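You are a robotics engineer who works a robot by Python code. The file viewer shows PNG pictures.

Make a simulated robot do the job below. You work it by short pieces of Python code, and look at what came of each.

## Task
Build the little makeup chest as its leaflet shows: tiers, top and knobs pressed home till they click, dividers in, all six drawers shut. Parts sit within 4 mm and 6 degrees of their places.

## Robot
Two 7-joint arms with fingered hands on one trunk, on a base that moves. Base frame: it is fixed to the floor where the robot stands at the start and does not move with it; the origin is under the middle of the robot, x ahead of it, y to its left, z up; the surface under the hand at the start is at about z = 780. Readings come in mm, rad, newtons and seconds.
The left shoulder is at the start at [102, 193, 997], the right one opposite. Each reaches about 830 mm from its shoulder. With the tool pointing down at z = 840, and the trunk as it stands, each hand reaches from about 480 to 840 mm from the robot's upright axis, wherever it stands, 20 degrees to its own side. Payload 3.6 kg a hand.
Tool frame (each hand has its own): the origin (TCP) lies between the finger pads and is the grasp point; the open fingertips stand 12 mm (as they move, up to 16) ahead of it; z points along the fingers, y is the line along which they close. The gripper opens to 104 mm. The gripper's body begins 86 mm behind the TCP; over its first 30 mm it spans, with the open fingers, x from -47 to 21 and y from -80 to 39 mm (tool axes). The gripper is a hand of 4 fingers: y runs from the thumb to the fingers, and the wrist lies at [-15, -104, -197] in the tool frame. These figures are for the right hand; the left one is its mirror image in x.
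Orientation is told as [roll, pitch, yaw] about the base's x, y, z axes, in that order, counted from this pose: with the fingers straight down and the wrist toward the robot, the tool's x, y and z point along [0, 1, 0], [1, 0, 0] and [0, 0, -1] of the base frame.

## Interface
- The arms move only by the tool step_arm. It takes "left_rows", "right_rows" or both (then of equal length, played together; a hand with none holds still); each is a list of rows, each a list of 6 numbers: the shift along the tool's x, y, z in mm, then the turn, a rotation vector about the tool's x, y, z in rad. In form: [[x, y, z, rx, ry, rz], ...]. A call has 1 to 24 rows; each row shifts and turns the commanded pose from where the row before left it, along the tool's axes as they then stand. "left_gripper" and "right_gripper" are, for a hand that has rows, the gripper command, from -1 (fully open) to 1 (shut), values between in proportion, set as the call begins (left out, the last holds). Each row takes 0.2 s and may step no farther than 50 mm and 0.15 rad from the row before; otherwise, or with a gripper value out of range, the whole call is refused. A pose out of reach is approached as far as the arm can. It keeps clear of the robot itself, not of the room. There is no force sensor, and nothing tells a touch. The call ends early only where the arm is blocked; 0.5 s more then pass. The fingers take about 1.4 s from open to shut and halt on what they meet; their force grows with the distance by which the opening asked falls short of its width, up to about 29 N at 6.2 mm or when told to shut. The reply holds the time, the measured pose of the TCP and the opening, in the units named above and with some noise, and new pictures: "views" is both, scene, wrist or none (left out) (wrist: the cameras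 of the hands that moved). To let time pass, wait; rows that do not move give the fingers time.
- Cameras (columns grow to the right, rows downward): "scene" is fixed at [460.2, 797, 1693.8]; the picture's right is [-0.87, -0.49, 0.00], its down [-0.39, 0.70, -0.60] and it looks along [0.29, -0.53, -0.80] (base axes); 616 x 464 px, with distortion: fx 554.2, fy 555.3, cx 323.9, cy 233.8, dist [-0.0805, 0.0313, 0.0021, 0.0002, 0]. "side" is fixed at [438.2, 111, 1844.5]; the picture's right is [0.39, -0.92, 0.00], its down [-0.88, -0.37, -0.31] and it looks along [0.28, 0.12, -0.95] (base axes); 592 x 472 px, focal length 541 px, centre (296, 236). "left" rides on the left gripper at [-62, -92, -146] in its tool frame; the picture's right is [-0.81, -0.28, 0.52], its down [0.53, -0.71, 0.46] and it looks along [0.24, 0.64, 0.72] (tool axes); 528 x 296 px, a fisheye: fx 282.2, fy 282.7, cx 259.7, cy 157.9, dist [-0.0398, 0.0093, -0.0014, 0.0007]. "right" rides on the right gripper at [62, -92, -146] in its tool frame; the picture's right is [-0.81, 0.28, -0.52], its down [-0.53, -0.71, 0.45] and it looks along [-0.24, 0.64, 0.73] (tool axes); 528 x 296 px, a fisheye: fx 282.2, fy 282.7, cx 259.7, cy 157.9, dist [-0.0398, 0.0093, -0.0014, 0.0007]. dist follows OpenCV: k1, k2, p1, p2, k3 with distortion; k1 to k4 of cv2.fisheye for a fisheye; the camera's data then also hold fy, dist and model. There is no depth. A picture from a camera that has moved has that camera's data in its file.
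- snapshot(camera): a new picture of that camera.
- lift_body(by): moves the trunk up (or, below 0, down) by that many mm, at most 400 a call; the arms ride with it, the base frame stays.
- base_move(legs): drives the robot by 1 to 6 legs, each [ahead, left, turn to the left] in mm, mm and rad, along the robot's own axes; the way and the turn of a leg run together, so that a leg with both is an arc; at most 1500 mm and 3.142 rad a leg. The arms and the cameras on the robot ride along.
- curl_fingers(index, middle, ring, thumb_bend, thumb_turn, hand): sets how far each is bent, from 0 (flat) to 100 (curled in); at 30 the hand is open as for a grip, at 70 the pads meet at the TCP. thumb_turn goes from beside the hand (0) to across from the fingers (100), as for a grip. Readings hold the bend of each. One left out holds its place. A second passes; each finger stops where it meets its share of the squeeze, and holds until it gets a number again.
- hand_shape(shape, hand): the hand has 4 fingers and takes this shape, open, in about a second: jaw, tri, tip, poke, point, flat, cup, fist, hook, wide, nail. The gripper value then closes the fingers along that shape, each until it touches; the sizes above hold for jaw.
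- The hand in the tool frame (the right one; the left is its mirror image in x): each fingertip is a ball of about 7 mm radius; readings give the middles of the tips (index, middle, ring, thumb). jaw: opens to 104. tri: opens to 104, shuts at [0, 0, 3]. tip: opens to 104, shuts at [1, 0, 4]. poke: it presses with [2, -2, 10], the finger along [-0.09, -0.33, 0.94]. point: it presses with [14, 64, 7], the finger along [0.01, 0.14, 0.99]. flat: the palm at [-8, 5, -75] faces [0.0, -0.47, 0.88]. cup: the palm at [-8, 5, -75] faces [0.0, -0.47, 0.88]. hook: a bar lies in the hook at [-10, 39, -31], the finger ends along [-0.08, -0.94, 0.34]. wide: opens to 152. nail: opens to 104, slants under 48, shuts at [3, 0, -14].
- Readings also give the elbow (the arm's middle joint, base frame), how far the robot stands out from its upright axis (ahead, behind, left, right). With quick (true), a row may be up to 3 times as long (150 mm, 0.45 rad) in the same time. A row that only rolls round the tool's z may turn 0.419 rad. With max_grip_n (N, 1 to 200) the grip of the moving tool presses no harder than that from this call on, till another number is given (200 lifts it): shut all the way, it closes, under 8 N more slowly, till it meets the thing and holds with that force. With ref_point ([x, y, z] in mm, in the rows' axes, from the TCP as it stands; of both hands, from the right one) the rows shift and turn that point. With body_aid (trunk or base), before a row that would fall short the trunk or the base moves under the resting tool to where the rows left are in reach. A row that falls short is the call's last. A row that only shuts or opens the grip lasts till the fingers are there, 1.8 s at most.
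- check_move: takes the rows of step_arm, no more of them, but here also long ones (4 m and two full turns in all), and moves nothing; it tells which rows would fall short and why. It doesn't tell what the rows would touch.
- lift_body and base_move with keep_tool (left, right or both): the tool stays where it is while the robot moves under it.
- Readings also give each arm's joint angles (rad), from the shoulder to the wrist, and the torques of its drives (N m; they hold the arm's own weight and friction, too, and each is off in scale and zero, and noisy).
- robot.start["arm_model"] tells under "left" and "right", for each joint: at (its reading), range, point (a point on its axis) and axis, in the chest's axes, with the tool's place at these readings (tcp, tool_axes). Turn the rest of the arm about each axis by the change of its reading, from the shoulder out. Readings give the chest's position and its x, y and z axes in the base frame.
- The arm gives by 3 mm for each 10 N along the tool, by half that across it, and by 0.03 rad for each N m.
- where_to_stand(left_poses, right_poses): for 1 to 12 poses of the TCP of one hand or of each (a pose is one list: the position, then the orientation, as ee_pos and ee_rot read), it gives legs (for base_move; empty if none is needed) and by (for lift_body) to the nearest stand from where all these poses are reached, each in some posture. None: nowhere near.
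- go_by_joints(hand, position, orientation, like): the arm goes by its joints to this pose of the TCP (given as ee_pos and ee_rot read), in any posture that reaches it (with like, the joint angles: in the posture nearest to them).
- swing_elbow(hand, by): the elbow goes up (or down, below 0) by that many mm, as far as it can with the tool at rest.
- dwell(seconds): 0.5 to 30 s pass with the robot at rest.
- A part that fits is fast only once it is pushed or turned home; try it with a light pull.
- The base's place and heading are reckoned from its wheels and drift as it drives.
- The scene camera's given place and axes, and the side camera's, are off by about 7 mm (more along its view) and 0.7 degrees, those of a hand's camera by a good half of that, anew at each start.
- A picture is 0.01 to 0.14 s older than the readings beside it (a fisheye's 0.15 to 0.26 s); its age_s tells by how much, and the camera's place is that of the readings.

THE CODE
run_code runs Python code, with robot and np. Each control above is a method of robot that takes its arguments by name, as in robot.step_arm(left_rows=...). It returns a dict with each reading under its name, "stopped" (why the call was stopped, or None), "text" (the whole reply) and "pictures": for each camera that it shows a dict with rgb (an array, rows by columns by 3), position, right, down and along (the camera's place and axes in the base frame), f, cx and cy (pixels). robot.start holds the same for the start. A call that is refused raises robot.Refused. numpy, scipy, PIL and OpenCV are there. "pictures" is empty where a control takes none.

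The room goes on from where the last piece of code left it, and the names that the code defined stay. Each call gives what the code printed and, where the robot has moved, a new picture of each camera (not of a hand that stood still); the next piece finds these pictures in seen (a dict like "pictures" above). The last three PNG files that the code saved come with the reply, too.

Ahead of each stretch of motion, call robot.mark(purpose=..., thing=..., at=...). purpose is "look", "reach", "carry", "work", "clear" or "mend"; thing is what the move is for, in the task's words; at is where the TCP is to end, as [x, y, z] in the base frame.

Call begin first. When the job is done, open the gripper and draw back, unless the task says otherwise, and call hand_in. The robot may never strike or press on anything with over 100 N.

Request:
begin()

```text
The code runs in /workdir/runs/start0.
t: 0.0
left_ee_pos: [432.3, 346.2, 1001.9]
left_ee_rot: [-0.001, -0.002, 0.001]
left_finger_gap: 103.7
left_shape: jaw
left_bend: [30.0, 30.0, 30.0, 30.0, 97.0]
left_fingertips: [[-6.3, 58.7, 2.7], [11.3, 59.0, 3.9], [28.1, 59.5, 0.3], [0.1, -58.9, 2.1]]
left_joint angles: [1.738, 1.306, -0.188, 2.11, 1.487, -1.908, 0.607]
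left_joint torques: [6.46, 5.52, 4.54, -1.33, -0.36, 0.64, -0.02]
left_elbow: [194.2, 492.4, 978.2]
right_ee_pos: [477.1, -76.1, 1036.9]
right_ee_rot: [0.0, -0.002, 0.0]
right_finger_gap: 103.5
right_shape: jaw
right_bend: [30.0, 30.0, 30.0, 30.0, 97.0]
right_fingertips: [[5.8, 58.7, 2.6], [-10.9, 58.9, 4.9], [-28.0, 59.3, -0.2], [-0.3, -58.8, 2.2]]
right_joint angles: [2.491, 0.562, -1.009, 1.997, -1.751, 2.009, -1.841]
right_joint torques: [12.95, -0.66, 5.7, -1.5, -0.59, -0.33, 0.08]
right_elbow: [368.7, -336.1, 1082.5]
trunk travel left (down, up): [-225.0, 311.0]
robot x, y, heading: [1.2, 0.4, 0.003]
stands out: [554.0, 294.0, 566.0, 411.0]
chest position: [85.9, 0.7, 1009.7]
chest axes: [[0.7872, 0.0, -0.6166], [0.0, 1.0, 0.0], [0.6166, 0.0, 0.7872]]
at 0 s; pictures: scene, right, left, side
```

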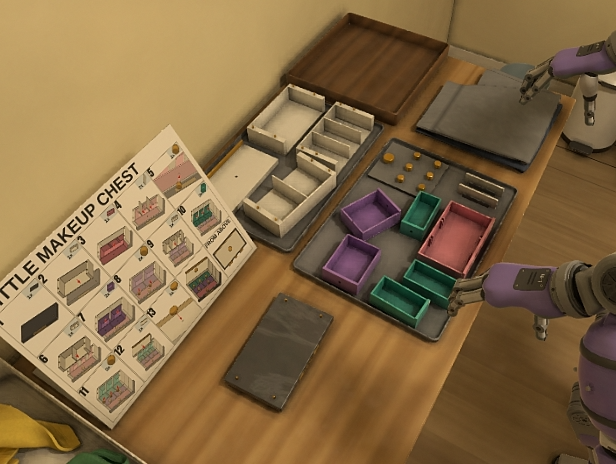

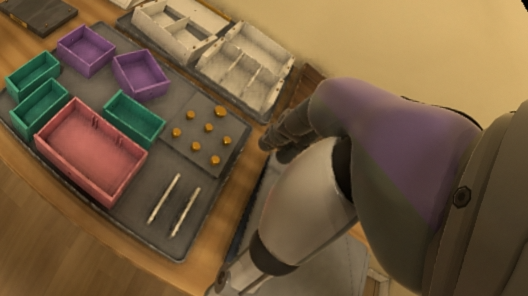

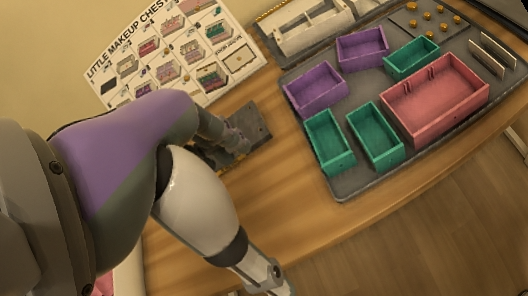

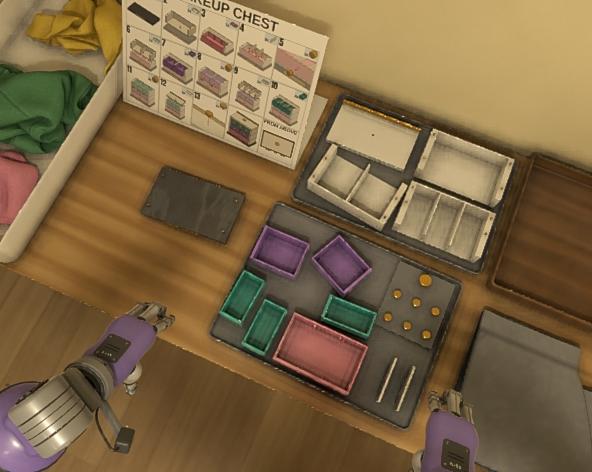

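```python
import cv2, pickle, os
from PIL import Image
print(robot.start.keys())
P=robot.start['pictures']
for k,v in P.items():
    print(k,{a:(b if a!='rgb' else b.shape) for a,b in v.items()})
print(robot.start['arm_model'])
def crop(img,x0,y0,x1,y1,s,name):
    im=img[y0:y1,x0:x1]
    im=cv2.resize(im,None,fx=s,fy=s,interpolation=cv2.INTER_CUBIC)
    Image.fromarray(im).save(name)
crop(P['scene']['rgb'],0,110,270,440,4,'a.png')
crop(P['side']['rgb'],110,0,340,180,5,'b.png')
print(os.getcwd(), os.listdir('.'))
```

```text
dict_keys(['stopped', 'text', 't', 'left_ee_pos', 'left_ee_rot', 'left_finger_gap', 'left_shape', 'left_bend', 'left_fingertips', 'left_joint angles', 'left_joint torques', 'left_elbow', 'right_ee_pos', 'right_ee_rot', 'right_finger_gap', 'right_shape', 'right_bend', 'right_fingertips', 'right_joint angles', 'right_joint torques', 'right_elbow', 'trunk travel left (down, up)', 'robot x, y, heading', 'stands out', 'chest position', 'chest axes', 'pictures', 'arm_model'])
scene {'position': array([ 460.2,  797. , 1693.8]), 'right': array([-0.8743, -0.4854,  0.    ]), 'down': array([-0.3867,  0.6965, -0.6044]), 'along': array([ 0.2934, -0.5284, -0.7967]), 'f': 554.2, 'cx': 323.9, 'cy': 233.8, 'fy': 555.3, 'dist': array([-0.0805,  0.0313,  0.0021,  0.0002,  0.    ]), 'model': 'radial', 'age_s': 0.019, 'rgb': (464, 616, 3)}
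right {'position': array([ 386.1,  -14.6, 1184.1]), 'right': array([ 0.2746, -0.8099,  0.5182]), 'down': array([-0.7126, -0.5333, -0.456 ]), 'along': array([ 0.6457, -0.244 , -0.7235]), 'f': 282.2, 'cx': 259.7, 'cy': 157.9, 'fy': 282.7, 'dist': array([-0.0398,  0.0093, -0.0014,  0.0007]), 'model': 'fisheye', 'age_s': 0.159, 'rgb': (296, 528, 3)}
left {'position': array([ 339.9,  282.5, 1149.1]), 'right': array([-0.2739, -0.8113, -0.5164]), 'down': array([-0.7135,  0.5314, -0.4567]), 'along': array([ 0.645 ,  0.2433, -0.7244]), 'f': 282.2, 'cx': 259.7, 'cy': 157.9, 'fy': 282.7, 'dist': array([-0.0398,  0.0093, -0.0014,  0.0007]), 'model': 'fisheye', 'age_s': 0.243, 'rgb': (296, 528, 3)}
side {'position': array([ 438.2,  111. , 1844.5]), 'right': array([ 0.3907, -0.9205,  0.    ]), 'down': array([-0.8755, -0.3716, -0.3088]), 'along': array([ 0.2843,  0.1207, -0.9511]), 'f': 541.3, 'cx': 296.0, 'cy': 236.0, 'age_s': 0.019, 'rgb': (472, 592, 3)}
{'left': {'at': [1.738, 1.30586, -0.18919, 2.1108, 1.48615, -1.9073, 0.6072], 'range': [[-1.15192, 2.96706], [-0.40143, 2.56563], [-2.56563, 2.56563], [0.03491, 2.51327], [-2.86234, 2.86234], [-2.00713, 2.00713], [-3.00197, 3.00197]], 'point': [[20.0, 124.6, 0.0], [20.0, 192.6, 0.0], [44.2, 282.9, 4.1], [101.0, 492.3, 42.7], [96.7, 466.1, 135.7], [73.3, 360.6, 299.0], [126.5, 360.6, 284.9]], 'axis': [[0.0, -1.0, 0.0], [-0.1664, 0.0, 0.9861], [-0.2582, -0.9651, -0.0436], [0.966, -0.2572, -0.0278], [0.1194, 0.5384, -0.8342], [-0.147, -0.8213, -0.5512], [-0.9663, 0.0001, 0.2576]], 'slides': [False, False, False, False, False, False, False], 'tcp': [277.2, 345.6, 208.1], 'tool_axes': [[0.0001, 1.0, -0.0001], [0.7872, 0.0, 0.6167], [0.6167, -0.0001, -0.7872]]}, 'right': {'at': [2.49076, 0.5613, -1.00932, 1.99666, -1.75039, 2.00975, -1.84062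], 'range': [[-1.15192, 2.96706], [-0.40143, 2.56563], [-2.56563, 2.56563], [0.03491, 2.51327], [-2.86234, 2.86234], [-2.00713, 2.00713], [-3.00197, 3.00197]], 'point': [[20.0, -124.6, 0.0], [20.0, -192.6, 0.0], [68.0, -242.4, 63.0], [175.6, -337.8, 230.0], [155.3, -262.9, 287.6], [87.0, -92.0, 354.6], [140.1, -92.0, 340.4]], 'axis': [[0.0, -1.0, 0.0], [0.7955, 0.0, -0.6059], [0.5129, -0.5323, 0.6735], [-0.8451, -0.4507, 0.2875], [-0.349, 0.8725, 0.342], [-0.2474, 0.2662, -0.9316], [0.9665, 0.0001, -0.2566]], 'slides': [False, False, False, False, False, False, False], 'tcp': [290.9, -77.0, 263.9], 'tool_axes': [[-0.0002, 1.0, -0.0003], [0.7866, 0.0003, 0.6175], [0.6175, -0.0001, -0.7866]]}}
/workdir/runs/start0 ['now.json', '.link', '.new', 'a.png', '.mark', '.shown', 'printed.txt', 'pics', 'b.png']
at 0 s; pictures: a.png, b.png
```

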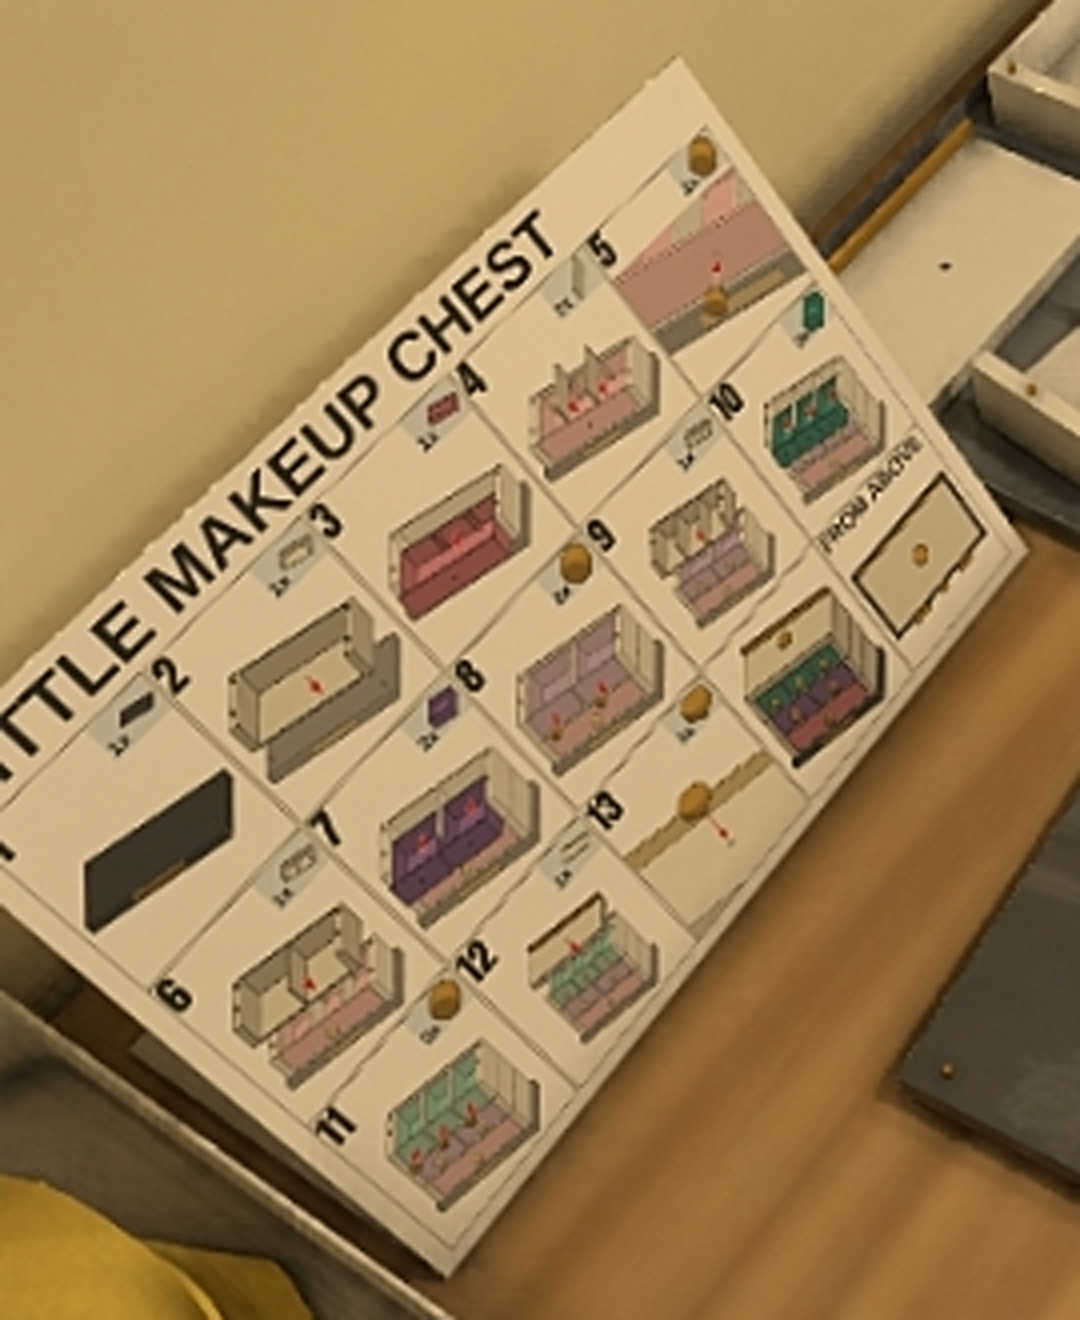

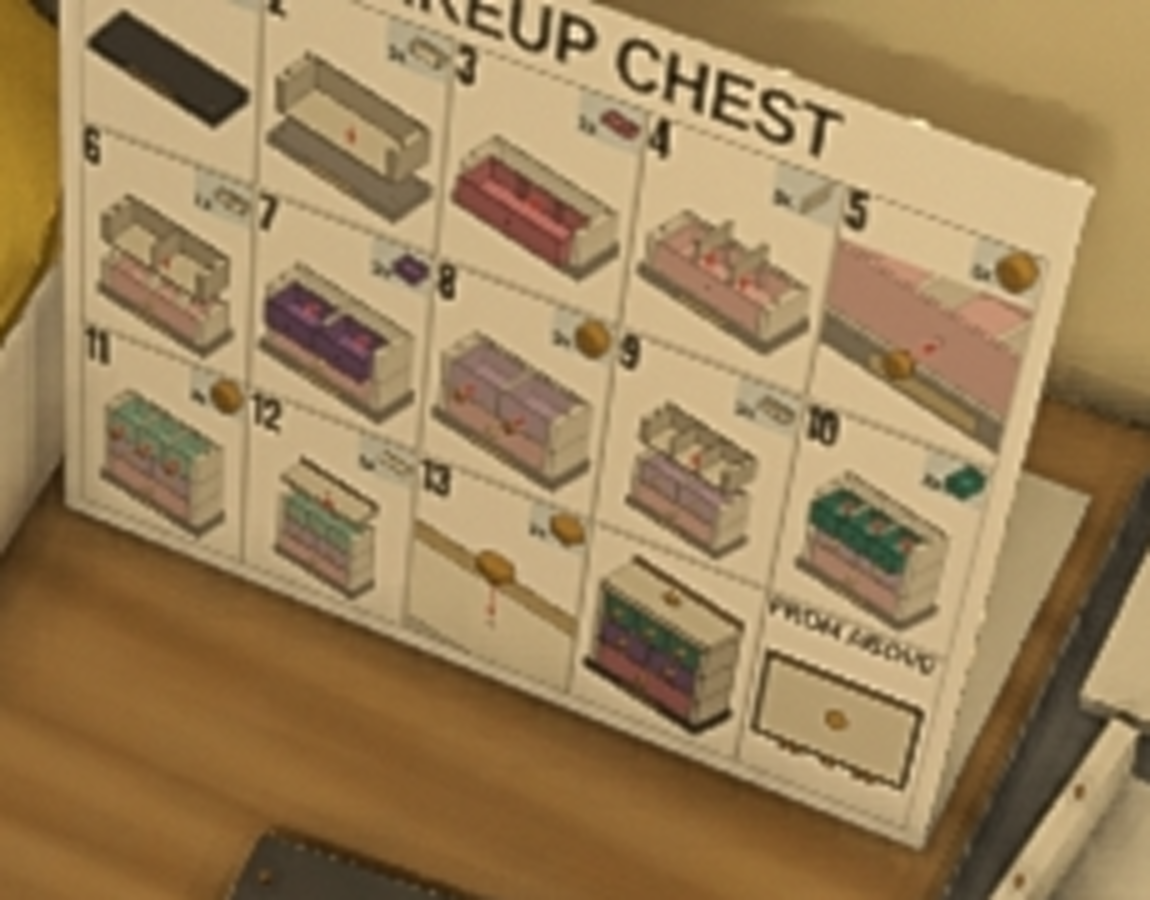

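```python
import time
def avg(cam,n=8):
    ims=[];p=None
    for i in range(n):
        r=robot.snapshot(camera=cam)
        p=r['pictures'][cam]
        ims.append(p['rgb'].astype(np.float32))
    p=dict(p); p['rgb']=np.clip(np.mean(ims,0)+0.5,0,255).astype(np.uint8); p['frgb']=np.mean(ims,0)
    return p
t=time.time()
S0={c:avg(c,12) for c in ['scene','side','left','right']}
print(time.time()-t)
r=robot.snapshot(camera='side'); print(r['text'])
def crop(img,x0,y0,x1,y1,s,name,gamma=1.0,grid=True,step=None):
    if isinstance(img,dict): img=img['rgb']
    x0=max(0,int(x0));y0=max(0,int(y0));x1=min(img.shape[1],int(x1));y1=min(img.shape[0],int(y1))
    im=img[y0:y1,x0:x1]
    im=cv2.resize(im,None,fx=s,fy=s,interpolation=cv2.INTER_LANCZOS4)
    if gamma!=1: im=(255*(im/255.)**gamma).astype(np.uint8)
    im=np.ascontiguousarray(im)
    if grid:
        step=step or (10 if s>=6 else 20)
        for x in range((x0//step+1)*step,x1,step):
            X=int((x-x0+0.5)*s); cv2.line(im,(X,0),(X,8),(0,255,255),1); cv2.putText(im,str(x),(X-12,20),0,0.4,(0,255,255),1)
        for y in range((y0//step+1)*step,y1,step):
            Y=int((y-y0+0.5)*s); cv2.line(im,(0,Y),(8,Y),(0,255,255),1); cv2.putText(im,str(y),(10,Y+4),0,0.4,(0,255,255),1)
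    if name: Image.fromarray(im).save(name)
    return im
crop(S0['side'],280,80,530,290,5,'a.png',0.8)
crop(S0['side'],200,190,470,440,5,'b.png',0.8)
crop(S0['scene'],190,70,400,260,6,'c.png',0.8)
```

```text
26.552923440933228
taken
at 0 s; pictures: a.png, b.png, c.png
```

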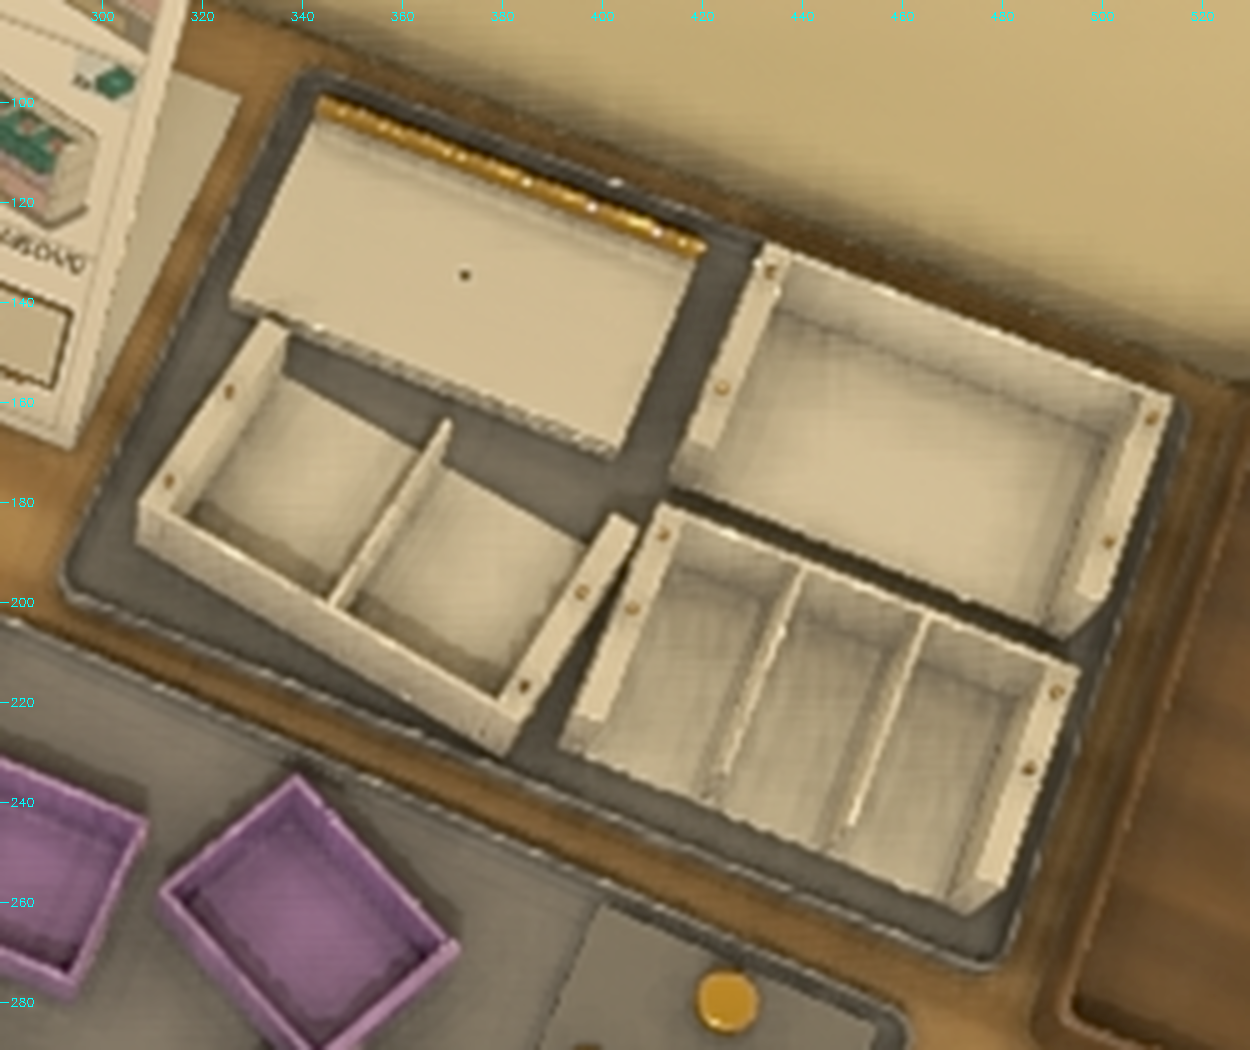

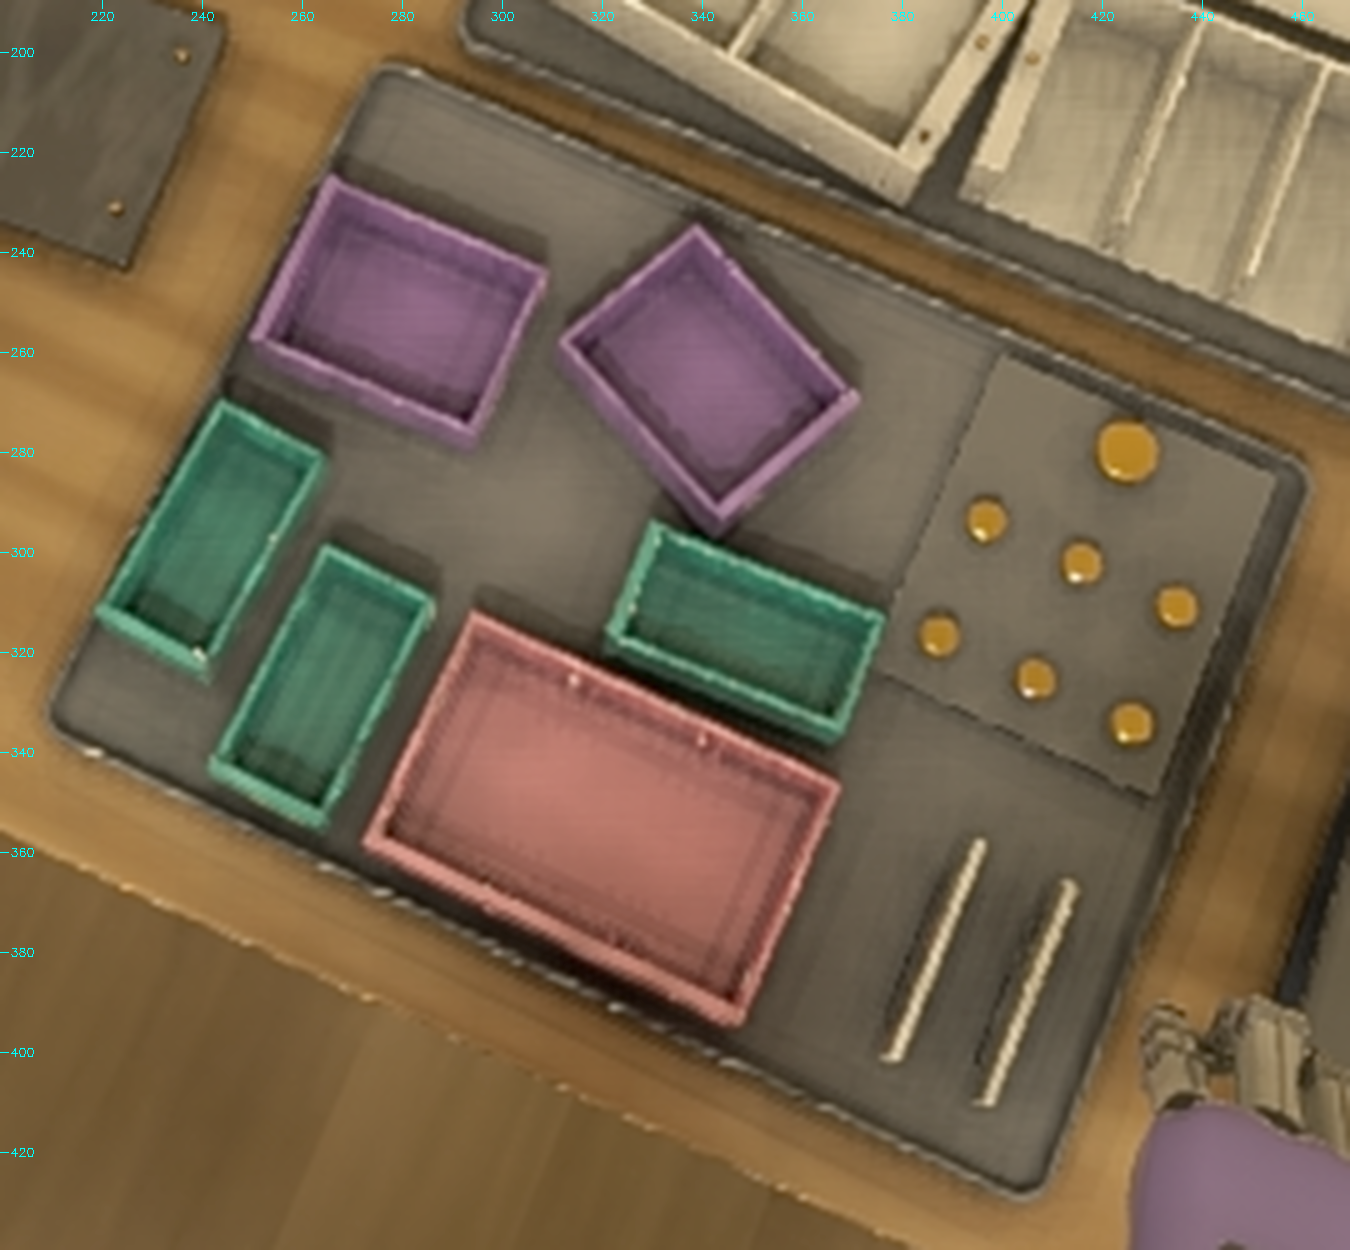

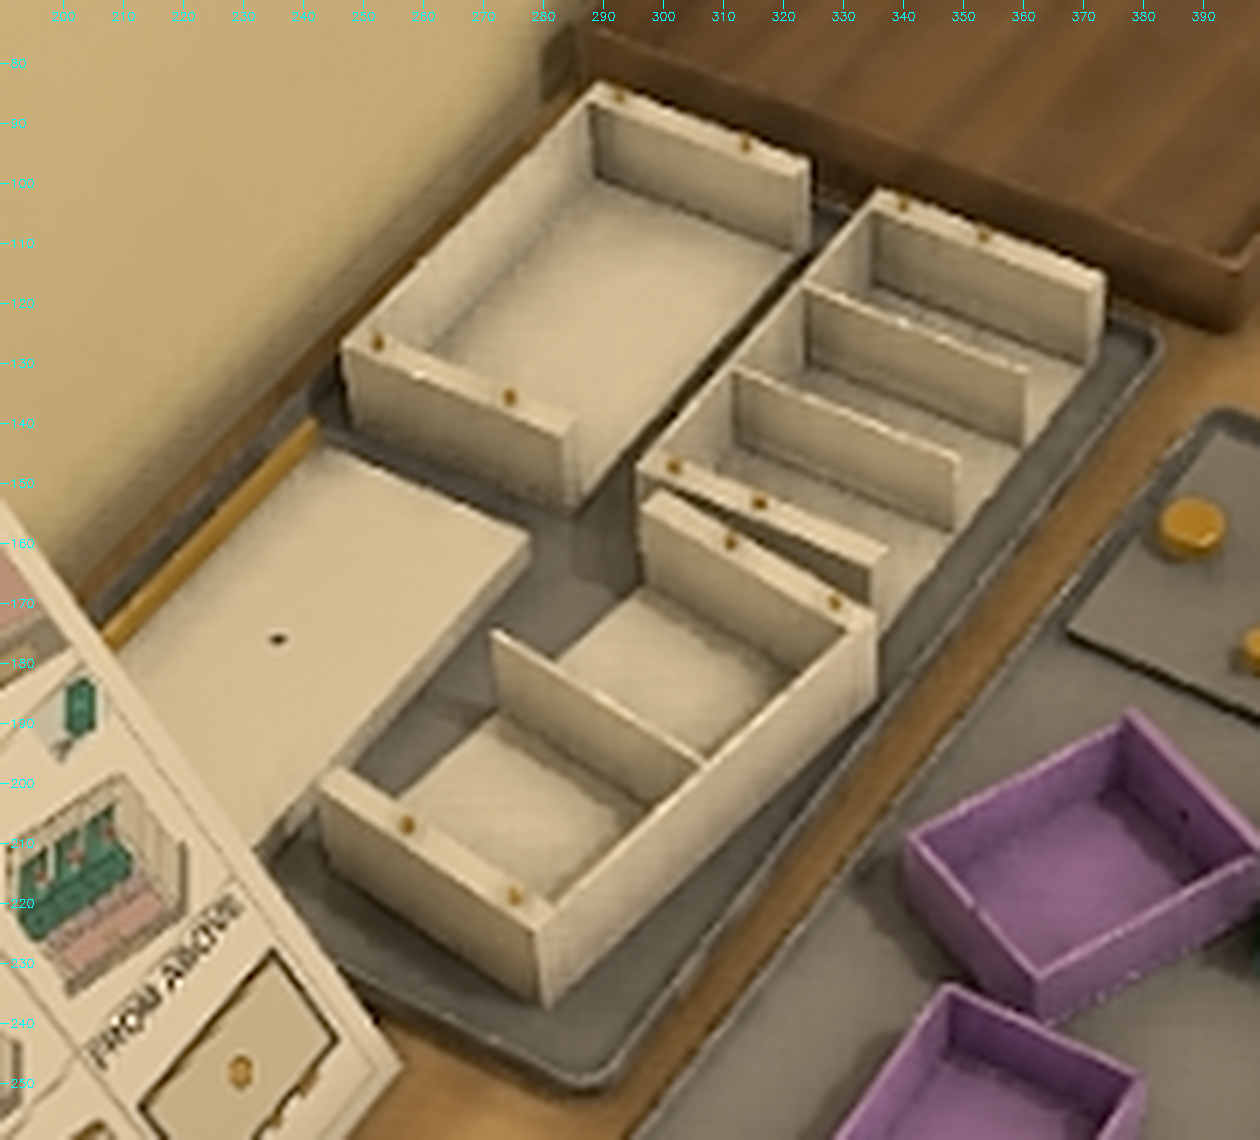

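```python
crop(S0['scene'],310,130,530,350,6,'a.png',0.8)
crop(S0['scene'],210,280,350,420,8,'b.png',0.7)
crop(S0['side'],130,155,255,255,9,'c.png',0.7)
```

```text
at 0 s; pictures: a.png, b.png, c.png
```

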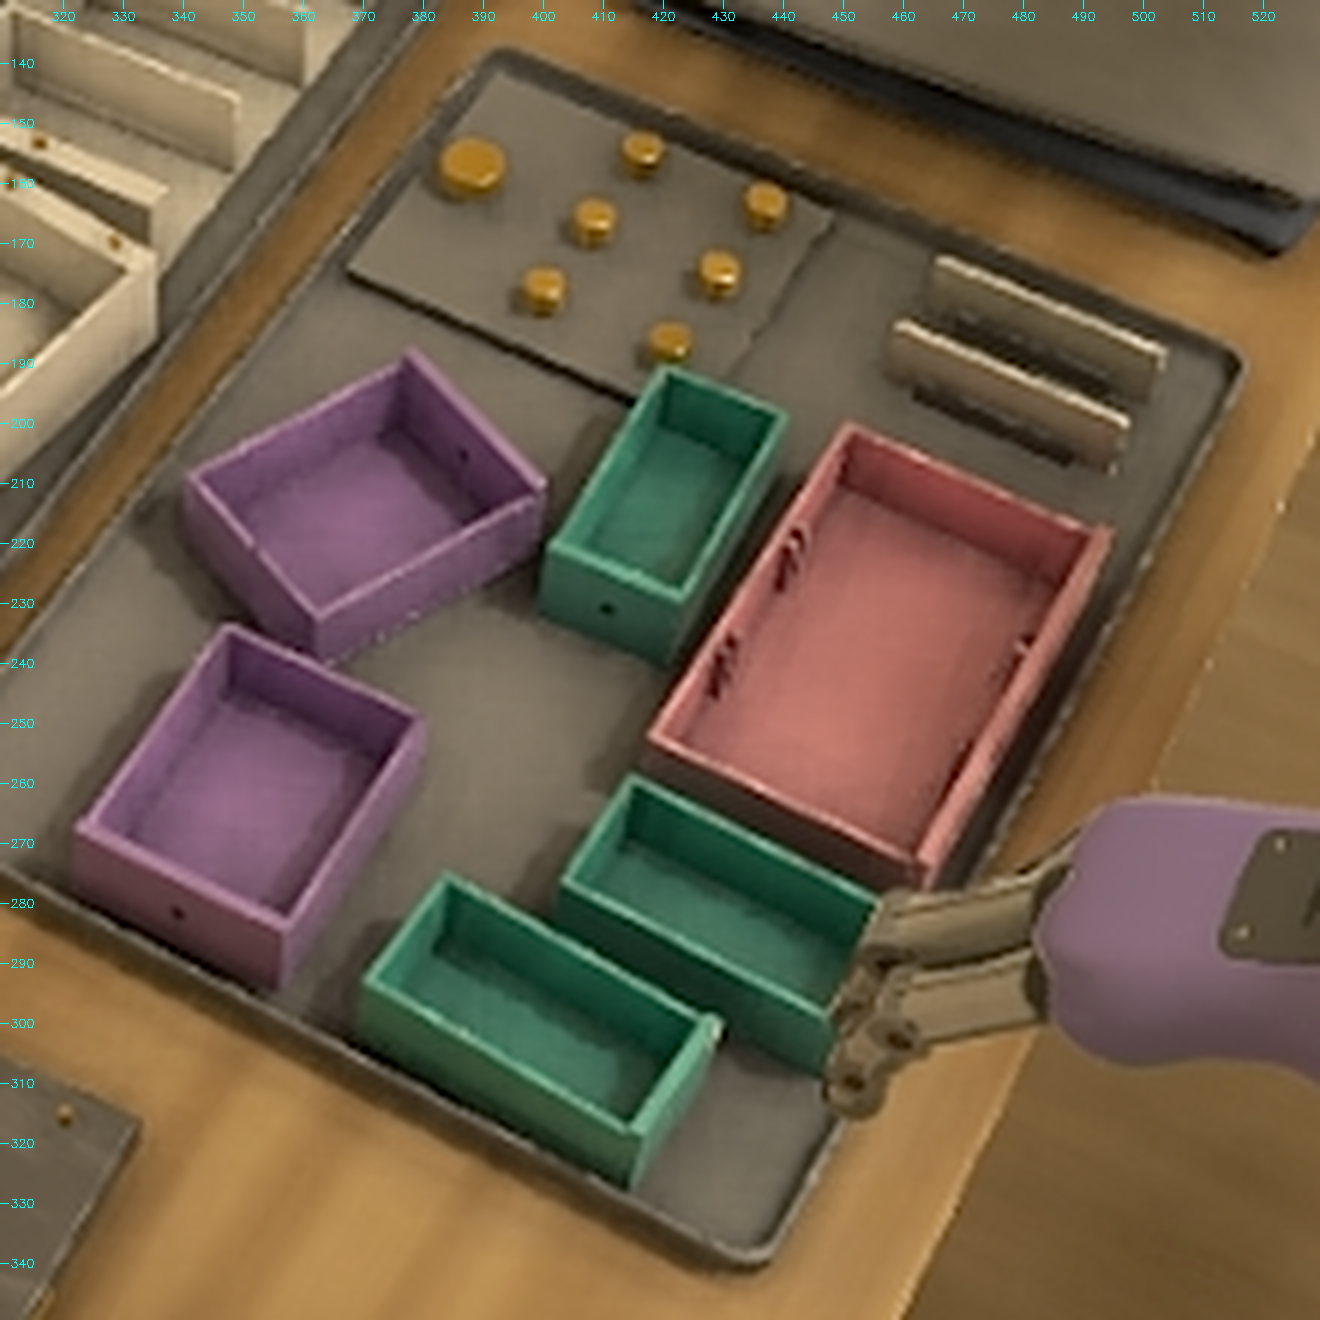

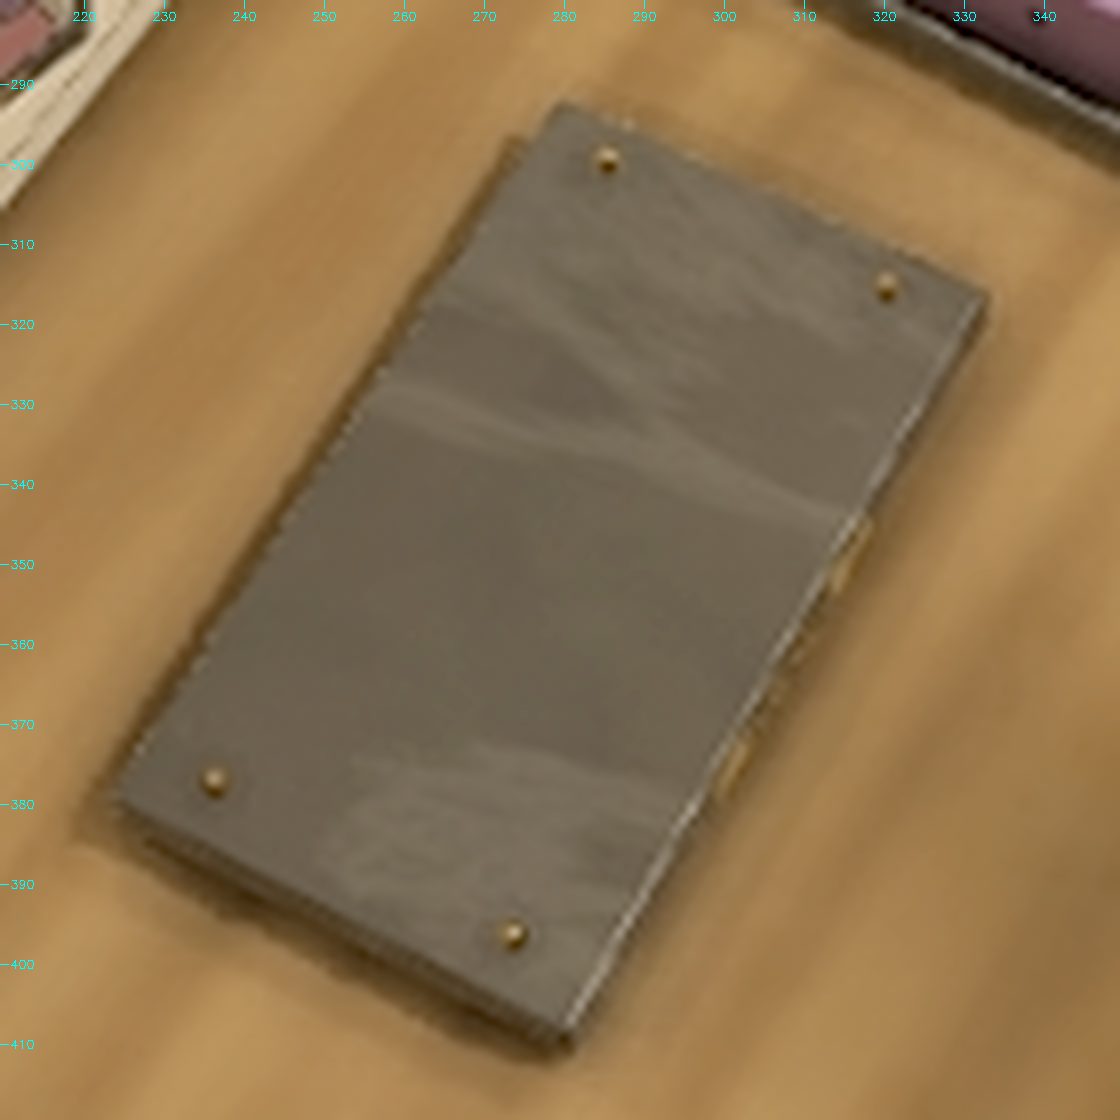

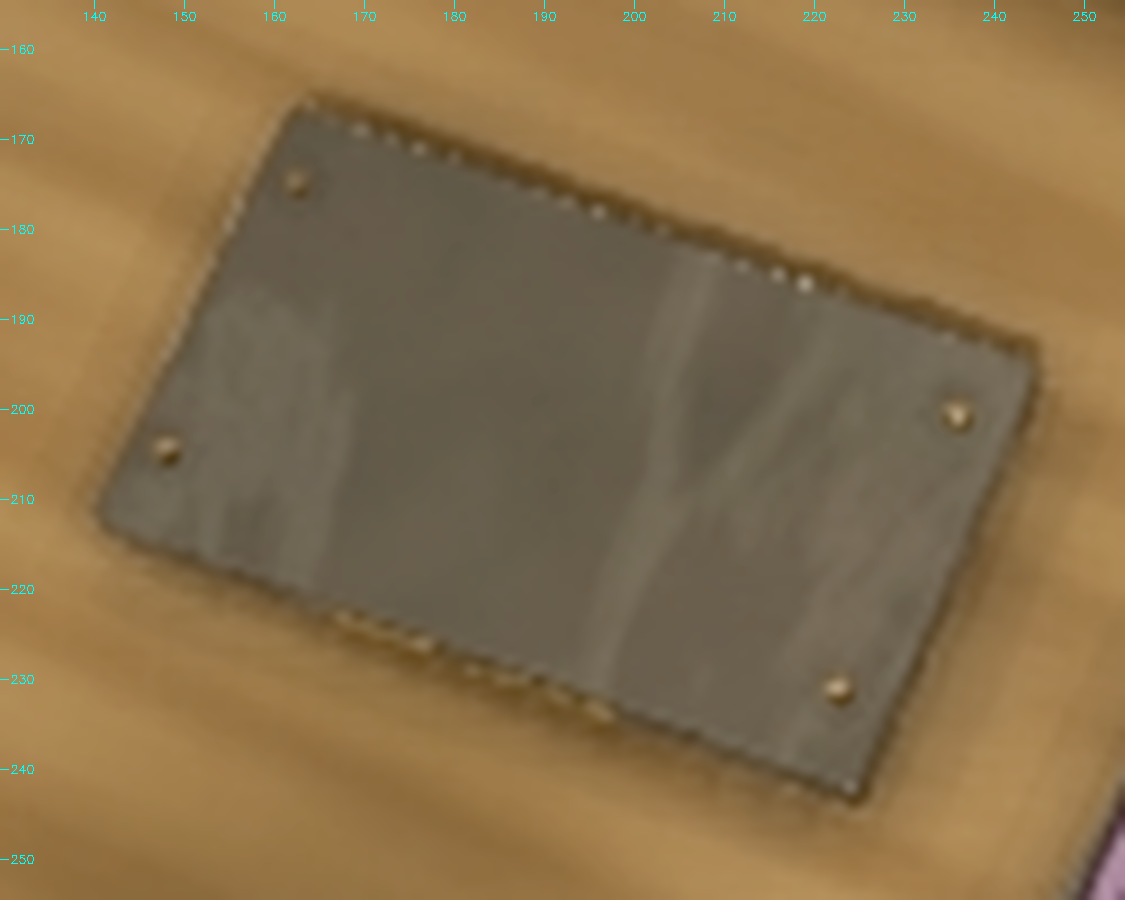

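```python
crop(S0['right'],0,0,300,270,5,'a.png',0.8)
crop(S0['left'],240,0,528,210,5,'b.png',0.8)
crop(S0['left'],70,0,290,190,6,'c.png',0.8)
```

```text
at 0 s; pictures: a.png, b.png, c.png
```

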